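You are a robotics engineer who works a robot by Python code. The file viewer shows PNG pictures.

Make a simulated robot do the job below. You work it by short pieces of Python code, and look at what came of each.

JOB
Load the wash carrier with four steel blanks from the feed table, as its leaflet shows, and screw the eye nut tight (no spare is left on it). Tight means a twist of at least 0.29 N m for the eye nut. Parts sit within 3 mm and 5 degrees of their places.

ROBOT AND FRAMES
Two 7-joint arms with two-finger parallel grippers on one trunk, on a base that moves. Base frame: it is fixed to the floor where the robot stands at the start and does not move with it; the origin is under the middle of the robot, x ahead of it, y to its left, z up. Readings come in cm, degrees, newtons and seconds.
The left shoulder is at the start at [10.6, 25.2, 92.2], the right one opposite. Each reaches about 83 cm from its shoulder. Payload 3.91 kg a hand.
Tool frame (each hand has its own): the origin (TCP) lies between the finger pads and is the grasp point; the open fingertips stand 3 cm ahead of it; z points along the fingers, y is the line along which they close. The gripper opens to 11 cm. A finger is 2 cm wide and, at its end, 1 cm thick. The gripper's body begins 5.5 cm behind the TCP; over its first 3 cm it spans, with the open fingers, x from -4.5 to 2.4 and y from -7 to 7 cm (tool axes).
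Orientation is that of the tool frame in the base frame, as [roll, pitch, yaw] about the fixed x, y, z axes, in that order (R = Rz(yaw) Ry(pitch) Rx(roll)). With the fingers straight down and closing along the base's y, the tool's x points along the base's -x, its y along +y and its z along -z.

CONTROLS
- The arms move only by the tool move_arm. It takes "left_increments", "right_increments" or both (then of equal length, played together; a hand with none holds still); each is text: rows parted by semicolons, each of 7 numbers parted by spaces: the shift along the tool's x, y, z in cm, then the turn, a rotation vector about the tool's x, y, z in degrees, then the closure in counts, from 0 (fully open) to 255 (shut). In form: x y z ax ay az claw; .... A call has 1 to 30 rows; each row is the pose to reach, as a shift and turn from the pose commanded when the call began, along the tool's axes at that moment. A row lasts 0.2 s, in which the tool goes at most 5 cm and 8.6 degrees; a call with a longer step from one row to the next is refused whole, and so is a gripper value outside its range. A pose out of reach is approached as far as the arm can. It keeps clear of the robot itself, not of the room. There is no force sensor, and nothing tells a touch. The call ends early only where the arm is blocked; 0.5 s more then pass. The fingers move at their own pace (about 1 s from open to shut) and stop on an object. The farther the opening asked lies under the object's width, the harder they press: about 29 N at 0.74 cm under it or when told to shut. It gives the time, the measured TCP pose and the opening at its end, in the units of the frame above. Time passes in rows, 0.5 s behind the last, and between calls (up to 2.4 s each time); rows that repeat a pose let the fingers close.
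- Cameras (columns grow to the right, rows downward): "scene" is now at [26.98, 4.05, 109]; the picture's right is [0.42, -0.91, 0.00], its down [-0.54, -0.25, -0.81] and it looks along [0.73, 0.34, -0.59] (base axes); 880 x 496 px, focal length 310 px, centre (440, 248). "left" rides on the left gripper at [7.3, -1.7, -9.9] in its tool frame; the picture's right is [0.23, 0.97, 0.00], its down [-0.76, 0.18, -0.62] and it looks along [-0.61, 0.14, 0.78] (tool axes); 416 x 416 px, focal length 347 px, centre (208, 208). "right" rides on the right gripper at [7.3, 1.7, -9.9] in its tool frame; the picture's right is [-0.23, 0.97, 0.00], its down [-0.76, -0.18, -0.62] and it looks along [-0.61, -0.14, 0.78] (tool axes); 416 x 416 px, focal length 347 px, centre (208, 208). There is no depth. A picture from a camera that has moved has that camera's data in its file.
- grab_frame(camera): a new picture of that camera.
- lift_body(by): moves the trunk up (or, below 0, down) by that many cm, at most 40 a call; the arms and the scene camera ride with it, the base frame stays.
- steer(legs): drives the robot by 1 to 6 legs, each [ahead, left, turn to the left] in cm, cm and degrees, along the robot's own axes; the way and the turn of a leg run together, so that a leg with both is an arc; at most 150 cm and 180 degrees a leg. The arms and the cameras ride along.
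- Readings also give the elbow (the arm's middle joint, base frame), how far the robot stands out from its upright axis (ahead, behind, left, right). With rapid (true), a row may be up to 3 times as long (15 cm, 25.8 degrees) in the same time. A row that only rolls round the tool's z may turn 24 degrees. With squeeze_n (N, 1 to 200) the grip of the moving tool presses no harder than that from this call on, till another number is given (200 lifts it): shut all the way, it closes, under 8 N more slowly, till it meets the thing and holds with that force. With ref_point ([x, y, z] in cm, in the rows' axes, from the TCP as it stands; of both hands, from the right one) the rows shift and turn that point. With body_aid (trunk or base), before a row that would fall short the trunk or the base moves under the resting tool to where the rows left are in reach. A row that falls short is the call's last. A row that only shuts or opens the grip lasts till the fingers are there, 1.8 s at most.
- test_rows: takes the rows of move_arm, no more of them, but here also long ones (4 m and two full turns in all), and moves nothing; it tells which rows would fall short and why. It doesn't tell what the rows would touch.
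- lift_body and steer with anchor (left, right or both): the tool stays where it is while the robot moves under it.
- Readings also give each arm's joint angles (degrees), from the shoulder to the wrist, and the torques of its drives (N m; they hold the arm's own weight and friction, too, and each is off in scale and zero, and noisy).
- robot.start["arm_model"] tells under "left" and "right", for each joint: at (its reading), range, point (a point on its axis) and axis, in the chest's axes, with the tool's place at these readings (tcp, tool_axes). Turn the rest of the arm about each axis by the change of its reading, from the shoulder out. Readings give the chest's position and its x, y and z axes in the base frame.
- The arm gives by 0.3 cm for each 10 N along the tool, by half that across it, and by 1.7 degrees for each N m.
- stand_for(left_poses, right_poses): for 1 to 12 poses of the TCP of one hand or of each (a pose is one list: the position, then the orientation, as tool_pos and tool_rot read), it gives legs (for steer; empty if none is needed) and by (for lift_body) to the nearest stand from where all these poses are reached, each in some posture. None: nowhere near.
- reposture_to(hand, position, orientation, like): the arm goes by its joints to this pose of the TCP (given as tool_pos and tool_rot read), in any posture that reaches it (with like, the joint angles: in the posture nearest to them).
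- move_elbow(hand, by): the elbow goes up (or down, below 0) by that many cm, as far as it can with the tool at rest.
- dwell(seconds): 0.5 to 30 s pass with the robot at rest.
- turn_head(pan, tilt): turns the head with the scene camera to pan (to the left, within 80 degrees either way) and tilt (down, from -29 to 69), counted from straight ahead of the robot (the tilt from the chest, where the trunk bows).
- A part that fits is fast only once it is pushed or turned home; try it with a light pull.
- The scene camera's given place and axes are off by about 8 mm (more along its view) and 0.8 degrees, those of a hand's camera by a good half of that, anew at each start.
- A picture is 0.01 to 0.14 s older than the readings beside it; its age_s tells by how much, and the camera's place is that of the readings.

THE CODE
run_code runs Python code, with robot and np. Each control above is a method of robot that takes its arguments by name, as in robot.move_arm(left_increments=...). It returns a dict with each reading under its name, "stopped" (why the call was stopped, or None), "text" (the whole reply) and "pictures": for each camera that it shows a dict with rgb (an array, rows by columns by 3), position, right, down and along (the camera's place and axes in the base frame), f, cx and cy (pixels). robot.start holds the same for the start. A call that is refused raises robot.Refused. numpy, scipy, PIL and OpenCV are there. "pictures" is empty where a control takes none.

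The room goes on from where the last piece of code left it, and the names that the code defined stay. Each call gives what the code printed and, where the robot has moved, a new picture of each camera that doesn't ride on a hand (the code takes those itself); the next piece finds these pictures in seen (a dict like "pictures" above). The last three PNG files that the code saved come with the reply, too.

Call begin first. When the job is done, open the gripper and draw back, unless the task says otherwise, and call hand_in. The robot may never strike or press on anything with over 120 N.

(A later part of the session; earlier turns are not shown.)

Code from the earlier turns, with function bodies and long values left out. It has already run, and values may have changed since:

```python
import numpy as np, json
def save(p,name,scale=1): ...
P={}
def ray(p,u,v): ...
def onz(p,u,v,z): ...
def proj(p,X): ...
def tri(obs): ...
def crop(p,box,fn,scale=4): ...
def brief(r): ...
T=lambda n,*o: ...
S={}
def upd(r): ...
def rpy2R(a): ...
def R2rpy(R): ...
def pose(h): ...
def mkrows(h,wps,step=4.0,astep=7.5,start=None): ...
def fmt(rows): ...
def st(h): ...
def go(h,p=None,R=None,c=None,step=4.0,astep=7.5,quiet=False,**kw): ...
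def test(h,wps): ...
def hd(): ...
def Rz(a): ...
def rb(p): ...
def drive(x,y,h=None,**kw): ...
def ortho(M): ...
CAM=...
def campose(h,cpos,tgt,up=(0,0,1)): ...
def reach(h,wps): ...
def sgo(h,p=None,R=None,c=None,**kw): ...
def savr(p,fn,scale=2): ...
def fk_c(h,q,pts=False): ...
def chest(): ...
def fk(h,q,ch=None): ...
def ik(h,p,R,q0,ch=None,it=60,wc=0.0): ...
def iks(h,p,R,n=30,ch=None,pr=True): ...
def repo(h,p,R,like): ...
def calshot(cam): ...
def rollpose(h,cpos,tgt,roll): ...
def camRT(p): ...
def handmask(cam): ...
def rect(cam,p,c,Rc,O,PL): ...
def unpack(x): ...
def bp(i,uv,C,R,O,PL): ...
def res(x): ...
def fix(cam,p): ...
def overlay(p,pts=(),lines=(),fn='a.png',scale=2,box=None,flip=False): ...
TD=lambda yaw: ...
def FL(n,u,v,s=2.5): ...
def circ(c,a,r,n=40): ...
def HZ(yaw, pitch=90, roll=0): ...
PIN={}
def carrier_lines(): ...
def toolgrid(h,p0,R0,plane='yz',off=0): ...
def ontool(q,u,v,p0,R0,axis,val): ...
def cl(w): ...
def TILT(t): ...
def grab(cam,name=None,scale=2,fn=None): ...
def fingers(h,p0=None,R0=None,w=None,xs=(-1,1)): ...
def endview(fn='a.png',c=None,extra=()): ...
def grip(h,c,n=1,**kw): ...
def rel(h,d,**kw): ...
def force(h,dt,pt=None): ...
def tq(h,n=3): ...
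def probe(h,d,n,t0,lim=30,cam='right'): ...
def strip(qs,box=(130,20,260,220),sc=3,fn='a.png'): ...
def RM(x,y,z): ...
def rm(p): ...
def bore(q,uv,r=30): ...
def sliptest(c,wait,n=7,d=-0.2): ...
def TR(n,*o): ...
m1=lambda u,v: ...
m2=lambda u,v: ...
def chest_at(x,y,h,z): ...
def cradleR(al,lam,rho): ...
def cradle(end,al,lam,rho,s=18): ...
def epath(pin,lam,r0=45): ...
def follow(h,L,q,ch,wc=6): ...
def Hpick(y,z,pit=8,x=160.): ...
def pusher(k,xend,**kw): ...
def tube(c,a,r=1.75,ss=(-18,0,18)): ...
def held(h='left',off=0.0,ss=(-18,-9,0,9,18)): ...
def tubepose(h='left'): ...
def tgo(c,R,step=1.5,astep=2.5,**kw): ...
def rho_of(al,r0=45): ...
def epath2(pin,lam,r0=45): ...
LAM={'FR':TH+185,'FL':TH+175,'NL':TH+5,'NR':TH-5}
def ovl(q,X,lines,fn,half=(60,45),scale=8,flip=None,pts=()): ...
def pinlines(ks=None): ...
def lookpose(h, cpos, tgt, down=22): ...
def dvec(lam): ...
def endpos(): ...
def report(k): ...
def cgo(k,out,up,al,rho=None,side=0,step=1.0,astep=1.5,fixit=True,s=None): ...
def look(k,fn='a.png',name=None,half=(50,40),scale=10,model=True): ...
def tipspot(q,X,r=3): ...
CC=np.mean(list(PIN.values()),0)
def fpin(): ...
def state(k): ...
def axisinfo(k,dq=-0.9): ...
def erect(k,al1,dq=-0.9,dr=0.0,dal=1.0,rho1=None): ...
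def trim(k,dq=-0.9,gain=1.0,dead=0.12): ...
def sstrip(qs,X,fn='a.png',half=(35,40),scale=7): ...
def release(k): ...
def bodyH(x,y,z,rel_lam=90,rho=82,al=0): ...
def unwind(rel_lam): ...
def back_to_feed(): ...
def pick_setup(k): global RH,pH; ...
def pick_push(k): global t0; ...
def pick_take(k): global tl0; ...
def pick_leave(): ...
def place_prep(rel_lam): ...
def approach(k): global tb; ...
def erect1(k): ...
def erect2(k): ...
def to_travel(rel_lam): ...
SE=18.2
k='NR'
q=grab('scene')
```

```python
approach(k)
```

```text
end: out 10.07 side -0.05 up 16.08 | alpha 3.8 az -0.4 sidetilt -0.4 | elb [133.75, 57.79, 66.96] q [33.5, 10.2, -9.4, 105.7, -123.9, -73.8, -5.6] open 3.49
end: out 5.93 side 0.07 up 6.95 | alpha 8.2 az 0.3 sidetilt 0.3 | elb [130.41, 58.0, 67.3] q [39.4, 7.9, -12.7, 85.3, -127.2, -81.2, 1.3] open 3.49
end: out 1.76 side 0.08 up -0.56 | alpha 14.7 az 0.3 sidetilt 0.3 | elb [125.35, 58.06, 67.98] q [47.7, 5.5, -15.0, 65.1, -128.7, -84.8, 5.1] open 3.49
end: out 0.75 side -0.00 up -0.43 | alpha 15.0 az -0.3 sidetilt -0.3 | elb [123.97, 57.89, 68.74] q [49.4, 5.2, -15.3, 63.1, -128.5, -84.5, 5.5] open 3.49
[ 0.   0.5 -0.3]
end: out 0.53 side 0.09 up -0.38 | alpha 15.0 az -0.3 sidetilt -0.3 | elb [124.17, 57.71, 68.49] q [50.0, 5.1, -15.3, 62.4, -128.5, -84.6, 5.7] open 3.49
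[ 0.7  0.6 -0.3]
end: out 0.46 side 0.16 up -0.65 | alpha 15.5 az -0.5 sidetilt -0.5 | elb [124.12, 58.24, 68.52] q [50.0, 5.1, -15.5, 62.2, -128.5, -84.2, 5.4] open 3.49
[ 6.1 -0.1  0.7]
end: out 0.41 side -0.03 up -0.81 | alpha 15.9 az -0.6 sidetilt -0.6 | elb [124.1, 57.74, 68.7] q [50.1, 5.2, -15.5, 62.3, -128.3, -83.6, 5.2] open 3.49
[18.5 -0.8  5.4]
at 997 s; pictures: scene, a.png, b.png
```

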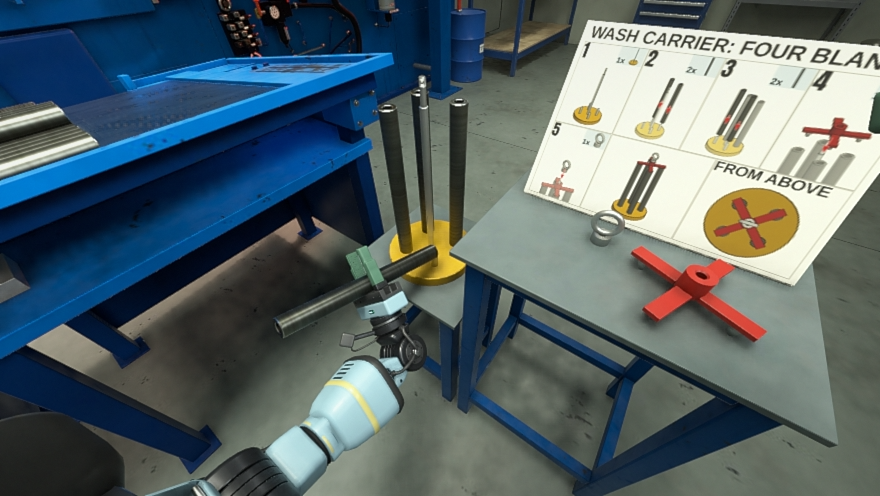

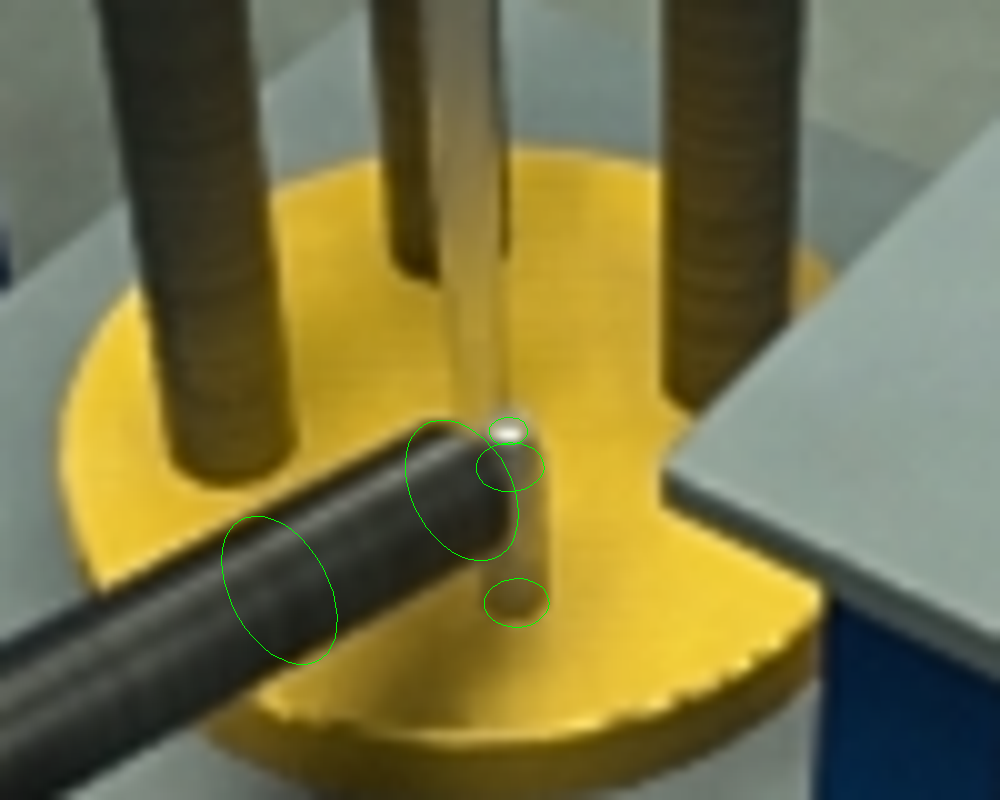

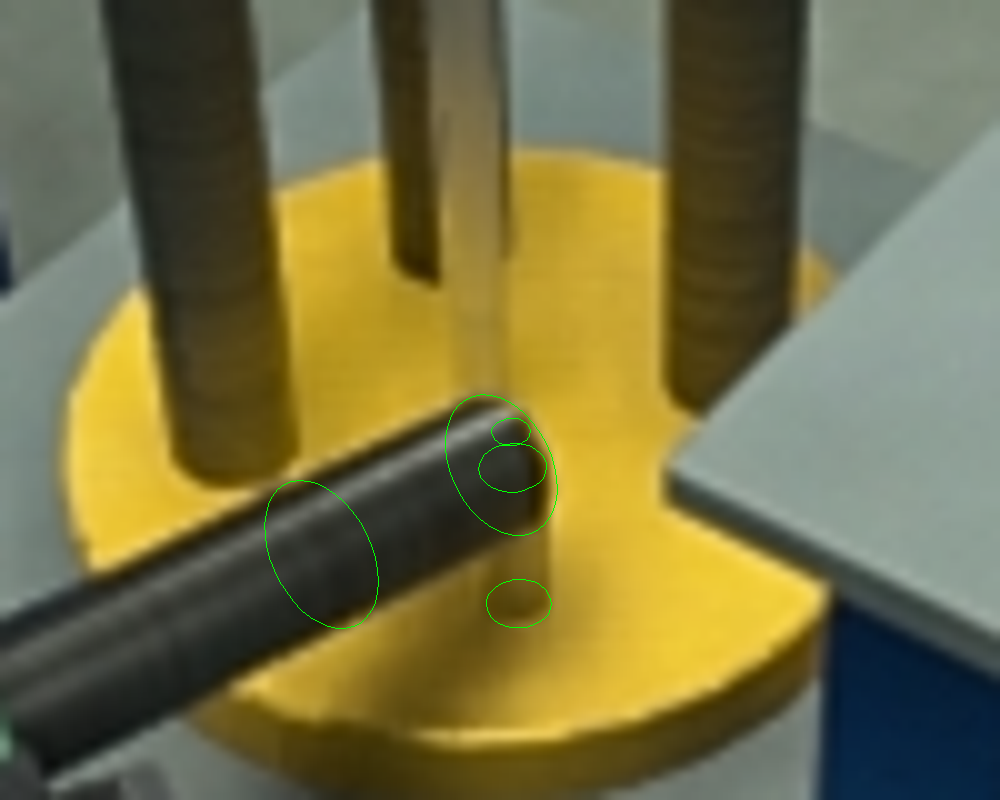

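```python
rel('left',dvec(LAM[k])*0.12,quiet=True)
erect1(k)
```

```text
alpha 29.8 rho 32.7 sidetilt -0.2 radius 18.50 axis off Q: perp 0.19 side -0.09 elb [126.5, 54.35, 68.61] q [47.8, 12.5, -18.7, 73.5, -132.2, -69.1, -7.2] 3.49
alpha 43.9 rho 21.5 sidetilt -0.3 radius 18.58 axis off Q: perp 0.40 side -0.01 elb [128.1, 50.87, 69.39] q [47.9, 18.9, -19.6, 82.6, -133.2, -49.7, -14.1] 3.49
alpha 43.1 rho 21.4 sidetilt -0.3 radius 18.58 axis off Q: perp 0.29 side 0.17 elb [128.24, 51.2, 69.47] q [47.8, 18.9, -19.9, 82.1, -133.5, -51.0, -13.4] 3.49
alpha 58.0 rho 10.0 sidetilt -0.4 radius 18.52 axis off Q: perp 0.26 side -0.04 elb [127.78, 46.95, 71.42] q [51.9, 26.1, -22.4, 87.5, -130.8, -30.1, -16.3] 3.49
alpha 57.7 rho 10.1 sidetilt -0.3 radius 18.46 axis off Q: perp 0.31 side 0.04 elb [127.73, 47.32, 71.29] q [51.8, 26.1, -22.4, 87.6, -130.9, -30.4, -16.3] 3.49
alpha 72.5 rho 0.0 sidetilt -0.0 radius 18.75 axis off Q: perp -0.00 side 0.15 elb [125.71, 43.13, 74.9] q [60.6, 32.4, -28.1, 87.8, -127.3, -11.3, -14.2] 3.49
alpha 72.3 rho -0.0 sidetilt -0.5 radius 18.94 axis off Q: perp 0.11 side 0.06 elb [125.88, 43.03, 75.16] q [60.8, 32.9, -28.5, 87.6, -127.1, -12.0, -13.5] 3.49
at 1013 s; pictures: scene, a.png
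```

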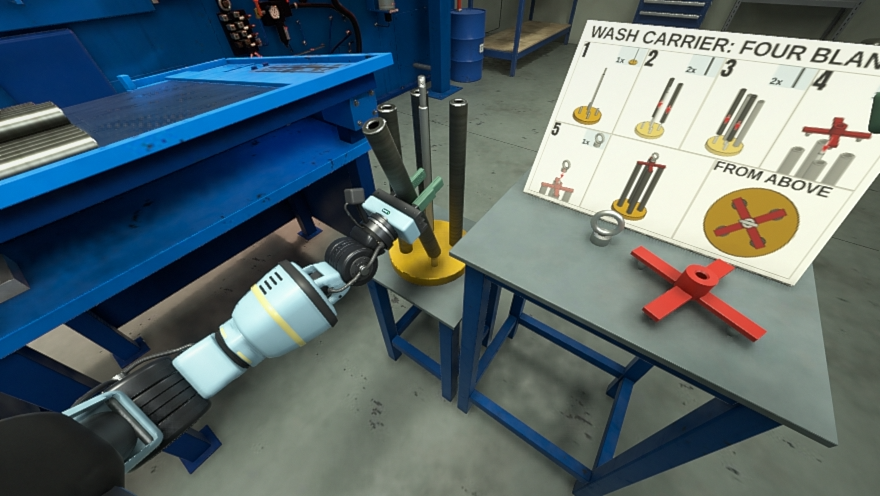

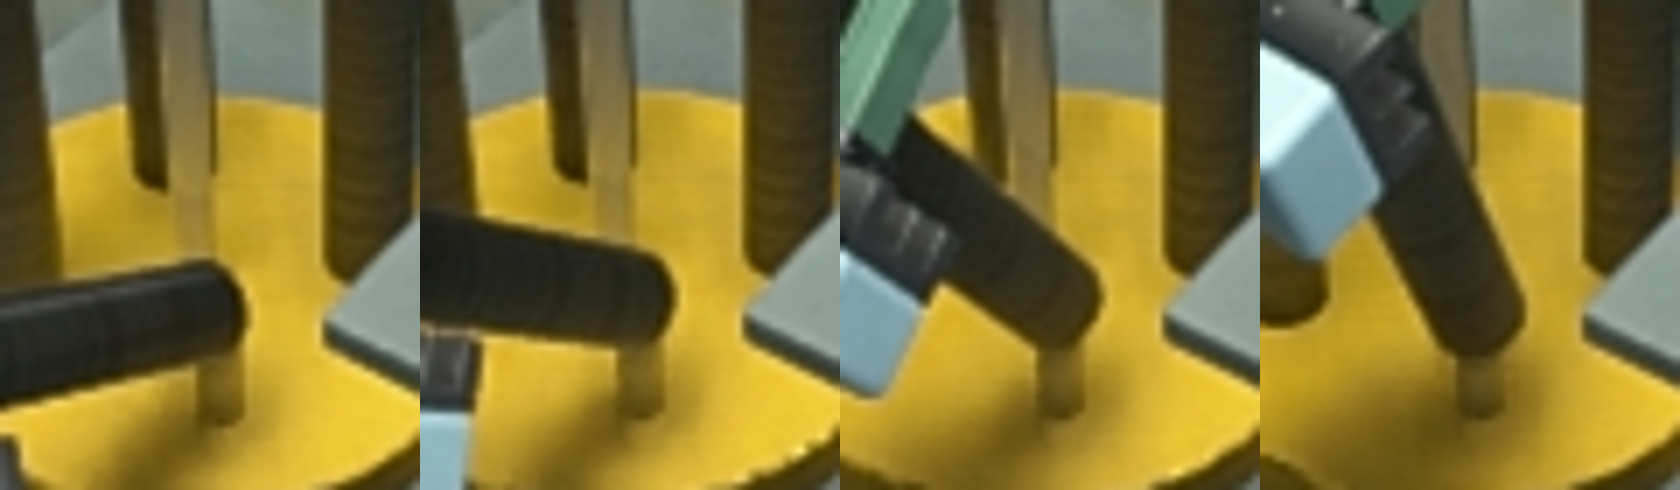

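```python
erect2(k)
q=release(k)
```

```text
alpha 80.9 rho -0.1 sidetilt -0.5 radius 19.12 axis off Q: perp 0.34 side -0.10 elb [123.19, 44.63, 74.71] q [63.5, 27.1, -22.5, 85.8, -126.9, 3.6, -18.1] 3.49
alpha 81.1 rho -0.1 sidetilt -0.2 radius 19.63 axis off Q: perp 0.09 side 0.00 elb [123.15, 44.97, 74.56] q [62.9, 26.7, -21.5, 86.6, -127.5, 4.7, -18.4] 3.49
alpha 86.0 rho 0.0 sidetilt -0.2 radius 19.46 axis off Q: perp 0.07 side -0.09 elb [121.25, 45.71, 74.72] q [65.1, 23.7, -19.3, 84.6, -132.7, 12.2, -15.7] 3.47
alpha 89.7 rho -0.2 sidetilt -0.3 radius 19.71 axis off Q: perp -0.05 side -0.06 elb [119.95, 46.39, 74.92] q [67.1, 21.9, -18.3, 82.9, -134.6, 17.5, -15.3] 3.48
alpha 89.7 rho -0.2 sidetilt -0.3 radius 19.71 axis off Q: perp -0.05 side -0.06 elb [119.95, 46.39, 74.92] q [67.1, 21.9, -18.3, 82.9, -134.6, 17.5, -15.3] 3.48
left [71.09, 41.91, 81.71] [97.3, -89.4, -96.9] open 4.17 q [67.2, 21.6, -17.8, 83.1, -135.0, 18.4, -14.8] elb [119.73, 46.4, 75.02] stopped None
left [83.18, 42.07, 81.55] [106.0, -89.3, -105.4] open 4.17 q [46.4, 28.0, -6.0, 108.7, -137.7, 24.5, -9.3] elb [130.96, 46.65, 71.31] stopped None
at 1031 s; pictures: scene, b.png, a.png
```

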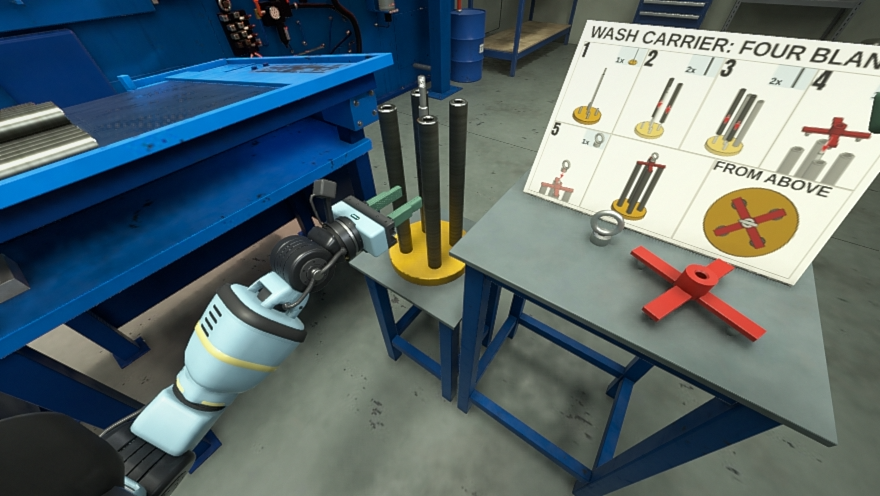

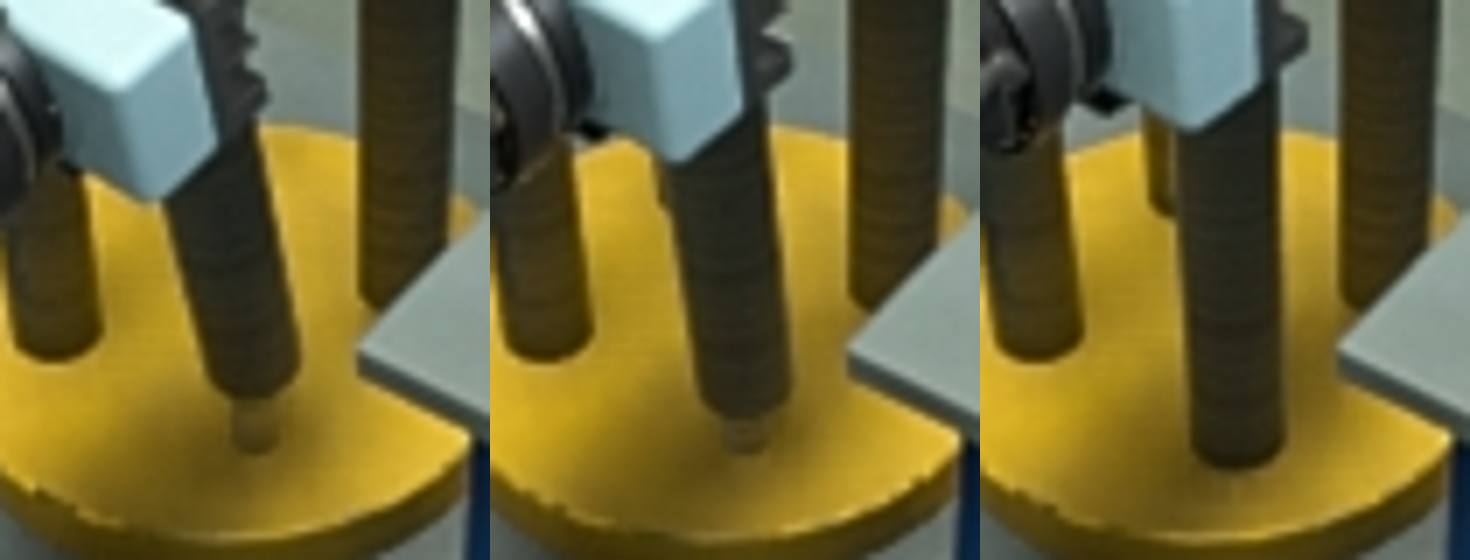

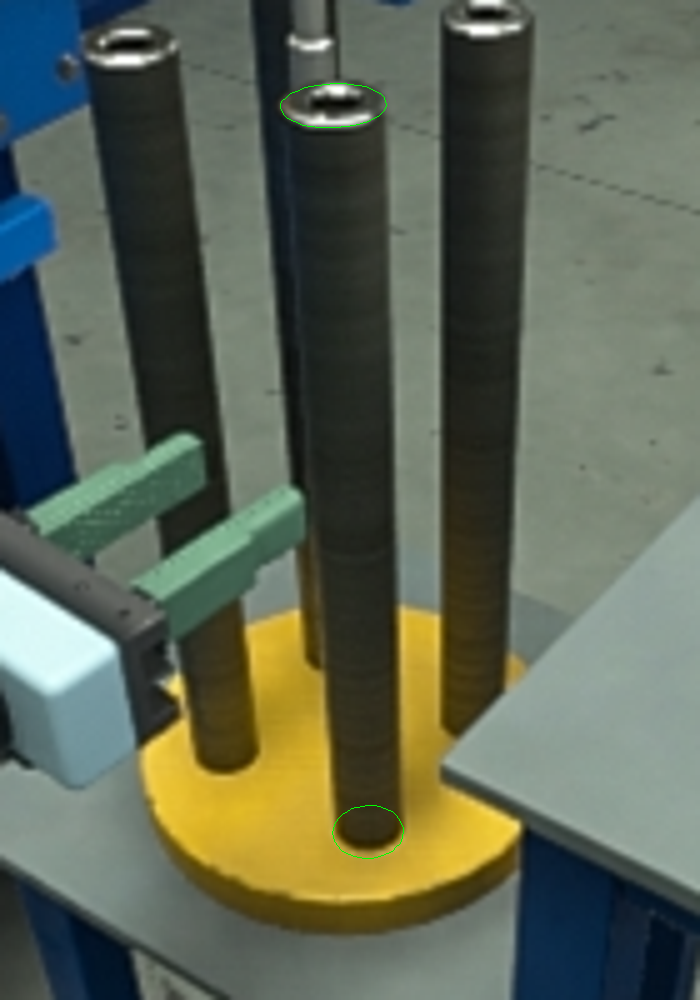

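```python
drive(158,92)
to_travel(161)
r=upd(robot.lift_body(by=122-S['chest position'][2]))
repo('left',rb([45,27,114.]),HZ(hd(),20),[105,45,-80,110,90,-85,55])
sgo('right',rb([42,-22,114.]),HZ(hd(),0),c=0); grip('left',0)
upd(robot.turn_head(pan=0,tilt=45))
drive(135,72,-152); drive(114,63)
st('left'); st('right')
q=grab('scene','x0',2,'a.png')
```

```text
at [157.82, 92.3, -160.0] None
left [127.61, 44.74, 88.8] [45.1, 0.0, 1.3] open 4.17 q [34.1, -3.3, -4.0, 113.6, -134.3, -63.4, -5.4] elb [155.76, 66.74, 66.62] stopped None
left [114.24, 55.04, 104.49] [81.9, 0.3, -69.9] open 4.17 q [40.0, 33.9, -38.0, 126.5, -41.1, -54.3, -23.2] elb [157.22, 47.08, 91.69] stopped None
left [124.93, 51.47, 114.01] [179.9, 20.1, 19.7] open 4.17 q [110.3, 59.4, -74.6, 122.2, 83.4, -95.3, 61.1] elb [154.16, 34.88, 123.47] stopped None
right [110.83, 98.24, 114.0] [179.9, -0.1, 20.2] open 11.02 q [118.3, 48.5, -83.8, 113.0, 103.0, -100.4, 66.0] elb [115.84, 128.15, 126.89] stopped None
left [124.89, 51.49, 114.03] [179.8, 20.0, 20.1] open 11.01 q [111.4, 59.4, -75.9, 122.1, 83.5, -94.9, 61.7] elb [154.41, 35.48, 123.97] stopped None
at [135.27, 72.05, -152.1] None
at [114.11, 62.99, -152.3] None
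left [86.81, 18.14, 113.9] [179.7, 19.9, 28.1] open 11.01 q [111.4, 59.3, -75.9, 122.1, 83.5, -94.9, 61.7] elb [118.06, 5.88, 124.02] stopped None
right [66.39, 62.49, 113.89] [180.0, -0.2, 28.1] open 11.02 q [118.2, 48.5, -83.8, 113.0, 102.9, -100.4, 65.8] elb [67.35, 92.53, 126.51] stopped None
at 1064 s; pictures: scene, a.png
```

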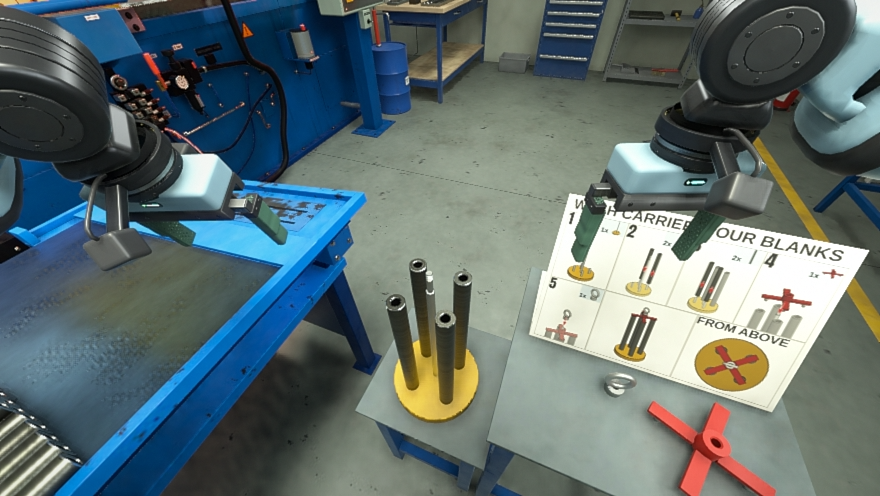

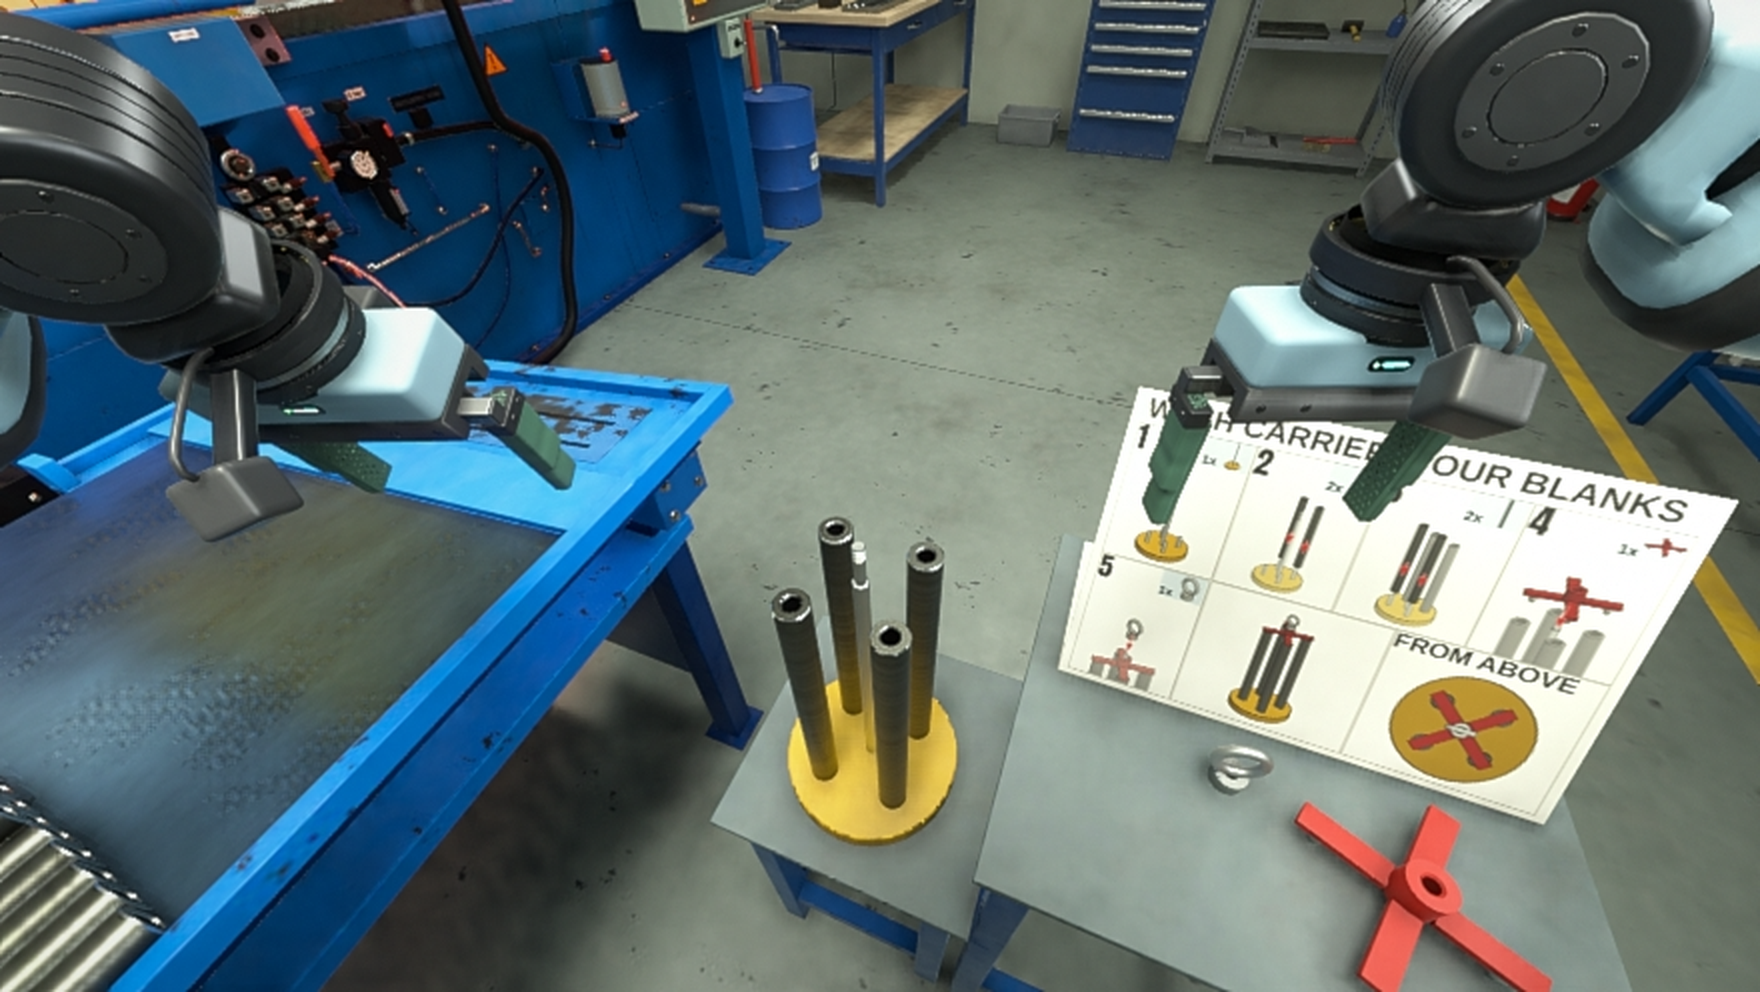

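```python
import inspect
grab('scene','y0',2,'a.png')
st('right');st('left')
```

```text
right [66.39, 62.49, 113.89] [180.0, -0.2, 28.1] open 11.02 q [118.2, 48.5, -83.8, 113.0, 102.9, -100.4, 65.8] elb [67.35, 92.53, 126.51] stopped None
left [86.81, 18.14, 113.9] [179.7, 19.9, 28.1] open 11.01 q [111.4, 59.3, -75.9, 122.1, 83.5, -94.9, 61.7] elb [118.06, 5.88, 124.02] stopped None
at 1064 s; pictures: a.png
```

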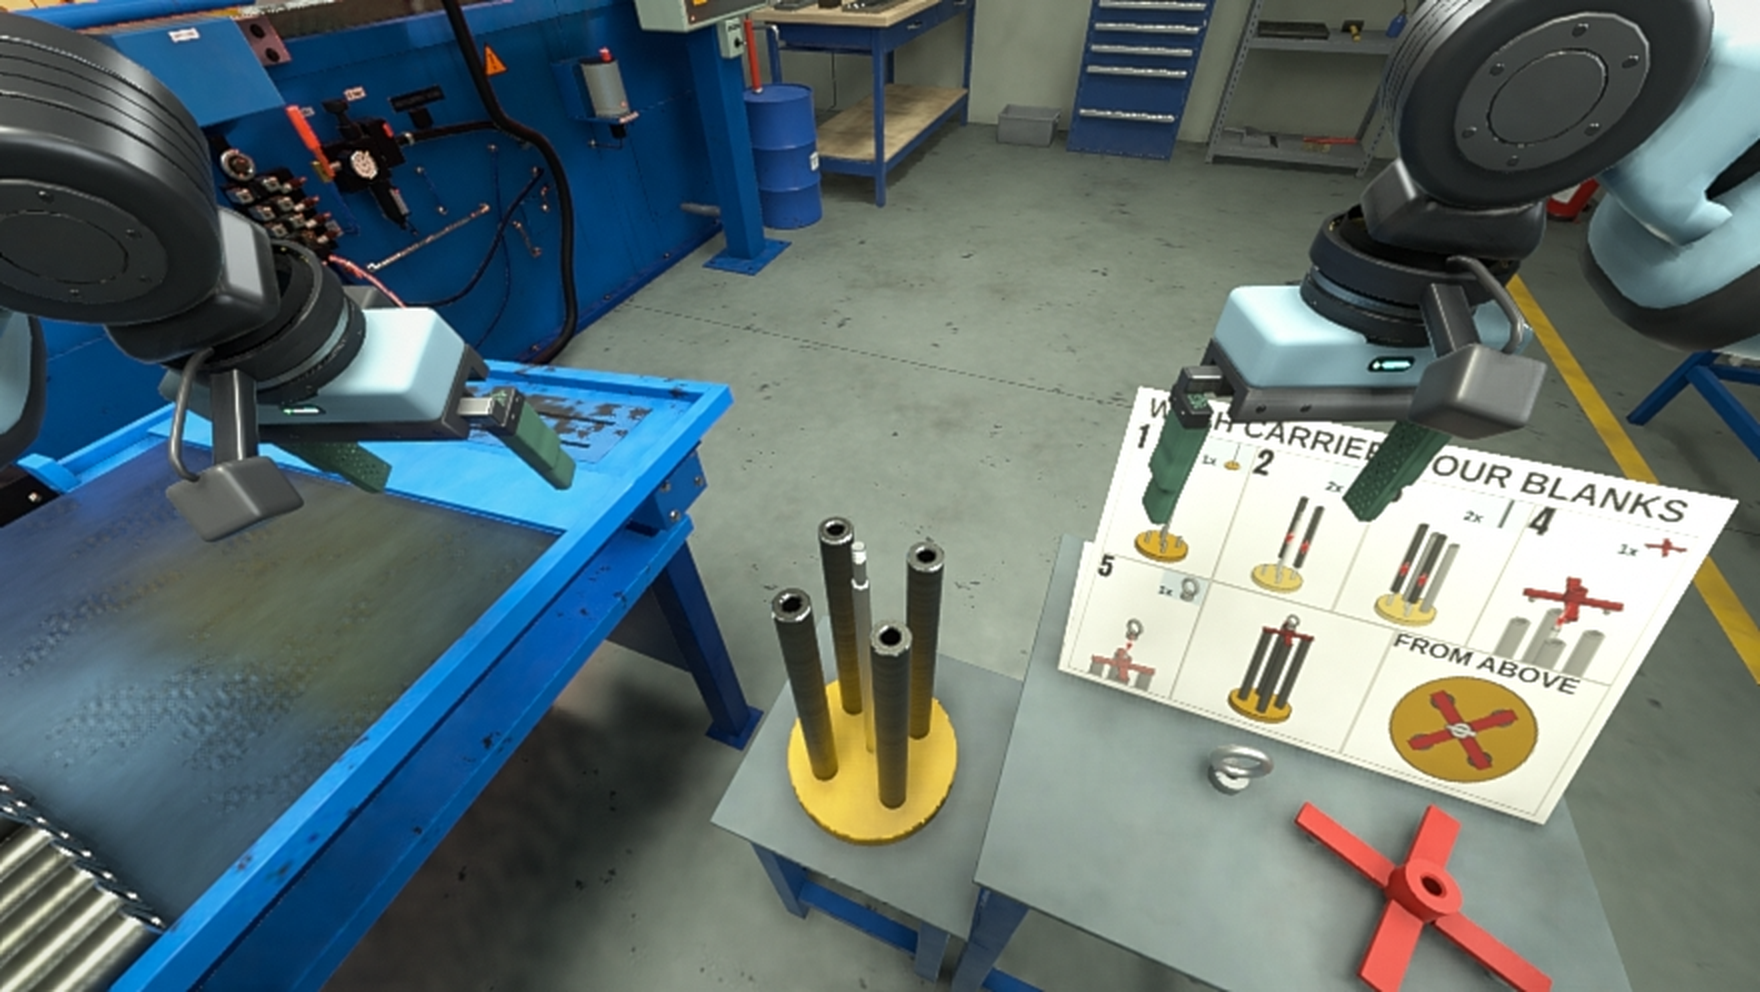

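```python
p=P['y0']
print(onz(p,1432/2,884/2,84), onz(p,1240/2,765/2,82))
print(CAM['right'])
q=grab('right','c0'); savr(q,'b.png',2.5)
savr(P['pt1'],'c.png',2.5)
upd(robot.turn_head(pan=-35,tilt=55))
grab('scene','y1',2,'a.png')
print(P['y1']['position'])
```

```text
[69.61443551 84.99550083 84.        ] [65.55321238 72.00182927 82.        ]
(array([ 7.3,  1.7, -9.9]), array([[-0.22926954, -0.76053119, -0.60747658],
       [ 0.97336148, -0.18023177, -0.14171782],
       [-0.00170576, -0.62378588,  0.78159342]]))
[ 99.2562273   60.86325578 136.69500316]
at 1066 s; pictures: scene, b.png, c.png, a.png
```

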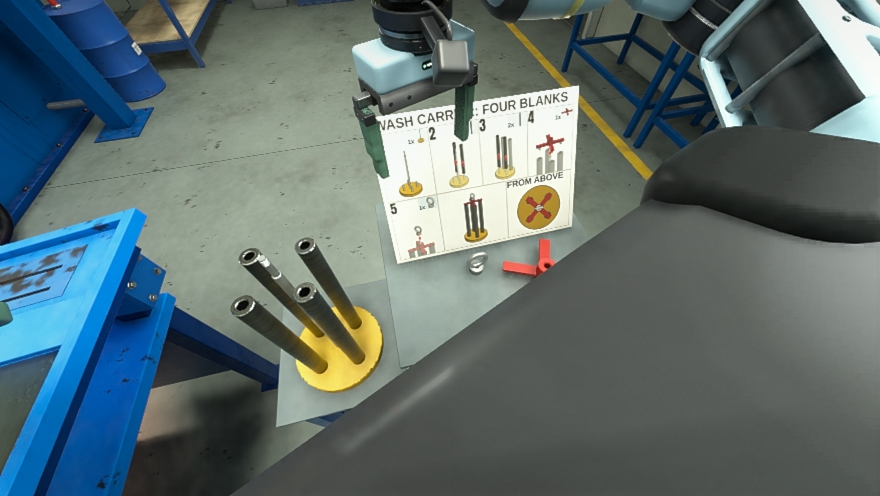

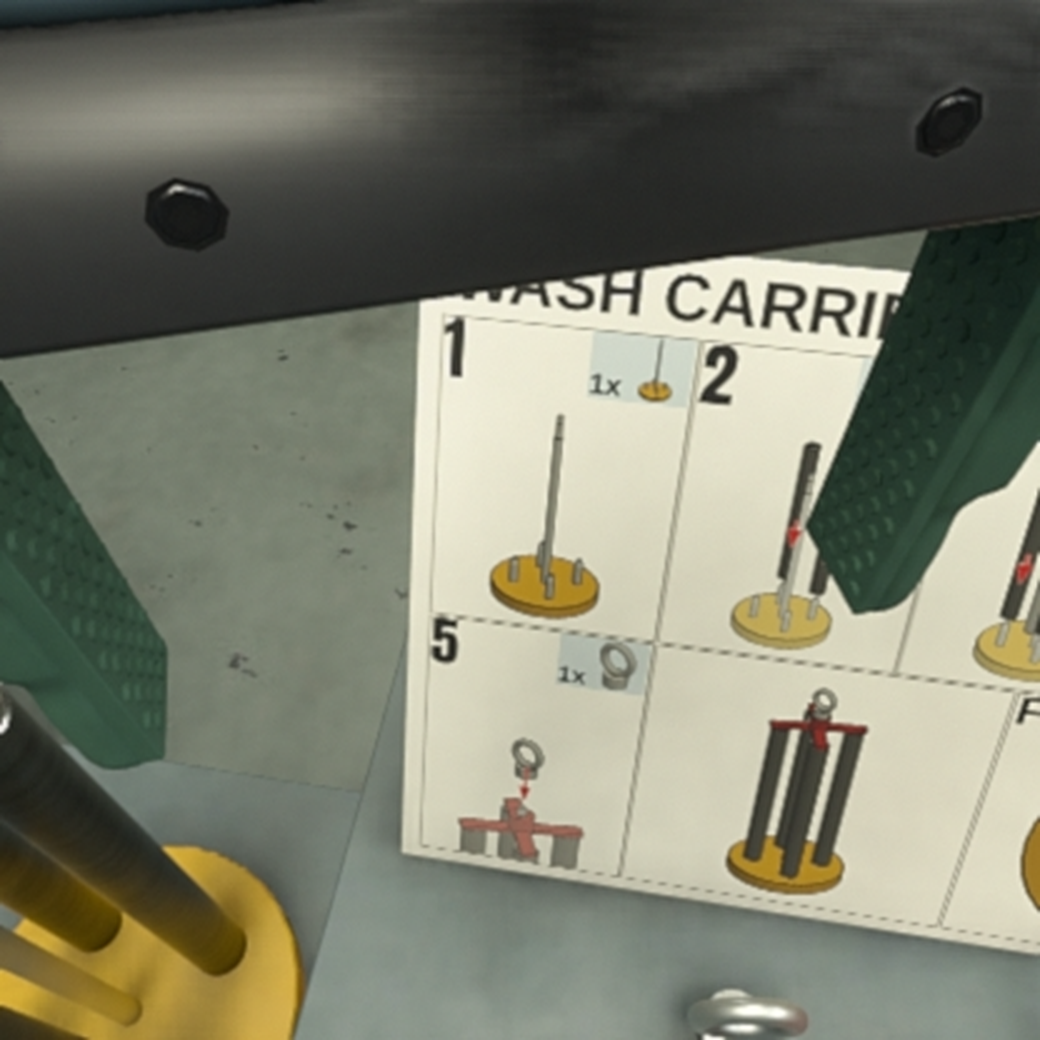

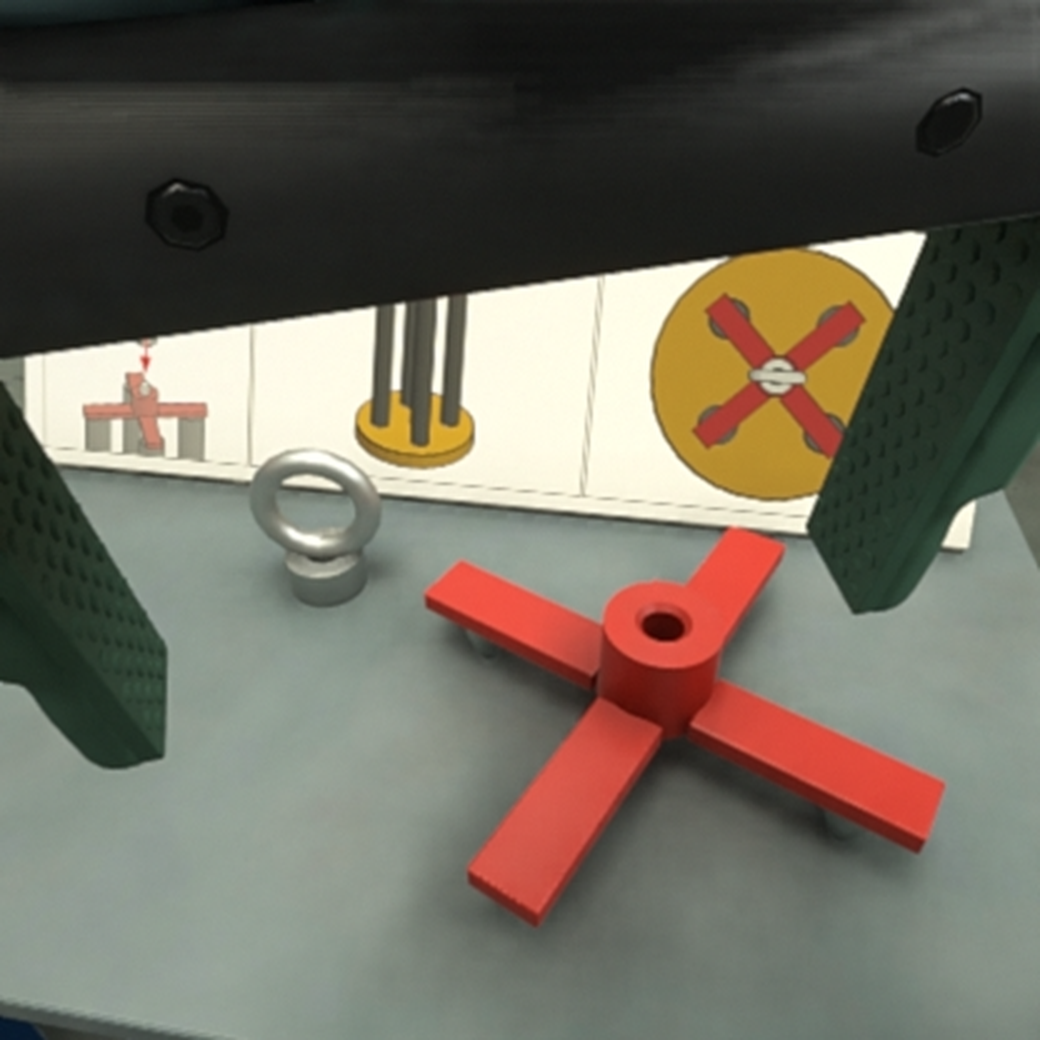

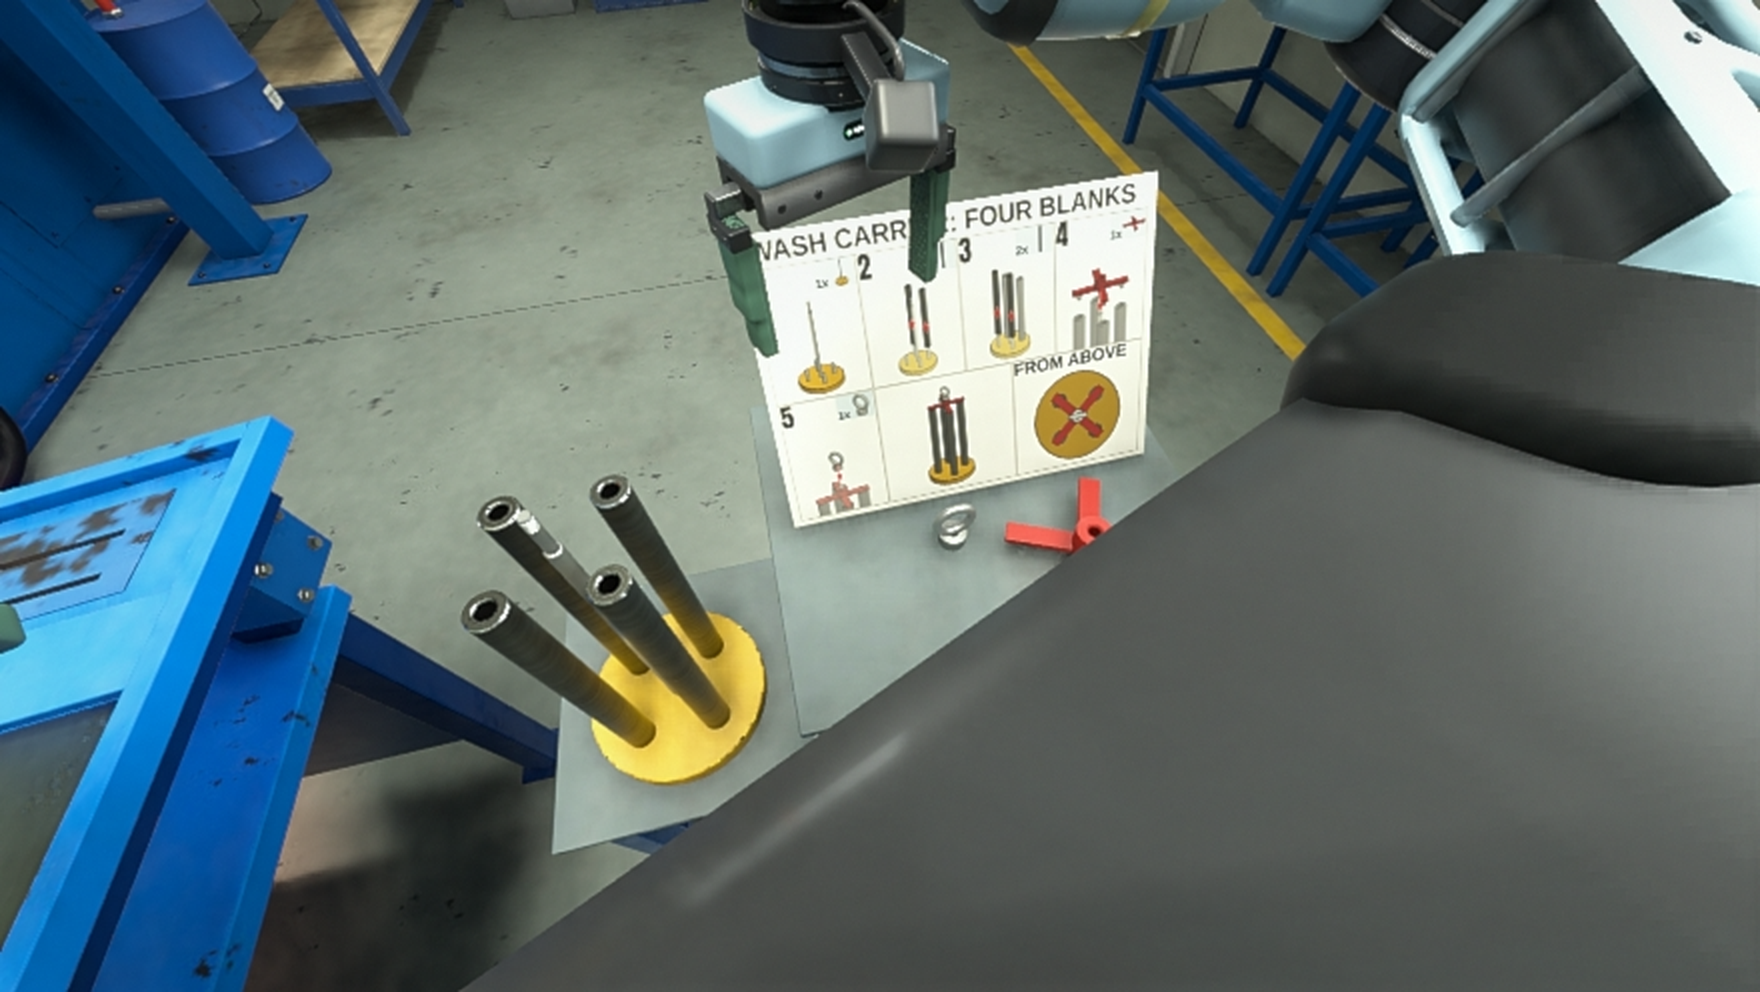

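```python
upd(robot.turn_head(pan=0,tilt=48))
print('hub',tri([('y0',1432/2,884/2),FL('pt1',662,623)]))
print('a1',tri([('y0',1307/2,802/2),FL('pt1',463,562)]))
print('a2',tri([('y0',1434/2,805/2),FL('pt1',729,527)]))
print('a3',tri([('y0',1358/2,973/2),FL('pt1',469,872)]))
print('ring',tri([('y0',1240/2,762/2),FL('pt1',316,503)]))
print(P['pt1']['position'],P['pt1']['tools']['right'][0])
print(robot.start['arm_model']['right'])
for k in S: 
    if k not in('text','pictures'): print(k,S[k])
```

```text
hub (array([69.12, 85.5 , 83.02]), [[-0.3, 0.2], [-0.4, 0.5]])
a1 (array([65.42, 77.92, 80.53]), [[0.0, -0.0], [0.0, -0.1]])
a2 (array([61.04, 87.24, 80.87]), [[-0.8, 0.3], [-1.0, 0.9]])
a3 (array([76.8 , 81.78, 80.33]), [[0.0, -0.0], [0.0, -0.0]])
ring (array([65.1 , 72.06, 81.8 ]), [[0.2, -0.2], [0.3, -0.4]])
Traceback (most recent call last):
  File "code103", line 7, in <module>
    print(P['pt1']['position'],P['pt1']['tools']['right'][0])
                               ~~~~~~~~^^^^^^^^^
KeyError: 'tools'
at 1067 s; pictures: scene
```

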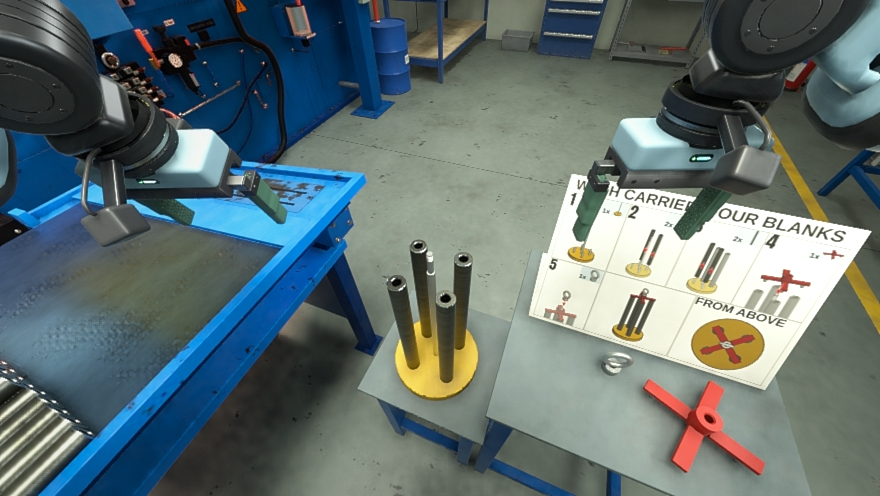

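```python
print(CC, PIN)
for k in S: 
    if k not in('text','pictures'): print(k,S[k])
C3=np.array([CC[0],CC[1],0.])
sgo('right',C3+[0,8,113],TD(-160))
sgo('right',C3+[0,0,105],TD(-174))
q=grab('right','t1'); savr(q,'a.png',2.5)
sgo('right',C3+[8,7,104],HZ(-140,20))
q=grab('right','t2'); savr(q,'b.png',2.5)
```

```text
[70.6025 36.8325 63.755 ] {'FL': array([66.48, 31.77, 63.77]), 'FR': array([65.57, 40.93, 63.76]), 'NL': array([75.66, 32.82, 63.77]), 'NR': array([74.7 , 42.01, 63.72])}
stopped None
clock 1067.3
left_tool_pos [86.8, 18.15, 113.95]
left_tool_rot [179.7, 19.9, 28.1]
left_opening 11.01
left_joint angles [111.4, 59.3, -75.9, 122.1, 83.5, -94.9, 61.7]
left_joint torques [11.03, -0.83, 7.91, -0.92, -0.29, 0.13, 0.04]
left_elbow [117.9, 5.79, 124.09]
right_tool_pos [66.43, 62.46, 113.82]
right_tool_rot [180.0, -0.1, 28.1]
right_opening 11.02
right_joint angles [118.2, 48.5, -83.8, 113.0, 102.9, -100.4, 65.8]
right_joint torques [13.94, -0.86, 5.13, -1.55, 0.02, 0.0, 0.02]
right_elbow [67.12, 92.87, 126.7]
trunk travel left (down, up) [-47.1, 4.3]
robot x, y, heading [114.08, 62.98, -152.3]
stands out [47.1, 28.0, 59.3, 54.9]
chest position [112.32, 62.22, 122.3]
chest axes [[-0.8456, -0.4474, -0.2911], [0.4677, -0.8839, 0.0], [-0.2573, -0.1361, 0.9567]]
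head pan, tilt [0.1, 48.0]
left joints allow a turn about the tool's z of [230.0, -110.0]
right joints allow a turn about the tool's z of [110.0, -240.0]
right hand out of reach, approached as far as the arm can row 1
taken 
right [70.63, 44.79, 113.15] [179.9, -0.1, 19.7] open 11.02 q [117.3, 18.1, -85.7, 91.0, 100.3, -97.2, 82.0] elb [67.16, 75.23, 127.84] stopped None
right [70.59, 36.85, 104.97] [-179.8, -0.2, 6.4] open 11.02 q [111.0, 4.5, -91.6, 73.9, 94.3, -90.1, 90.8] elb [69.79, 67.4, 123.7] stopped None
right [78.6, 43.91, 103.98] [179.9, 20.4, 39.8] open 11.02 q [114.4, 16.2, -96.9, 117.2, 73.8, -82.3, 91.1] elb [67.08, 73.87, 125.64] stopped None
at 1072 s; pictures: scene, a.png, b.png
```

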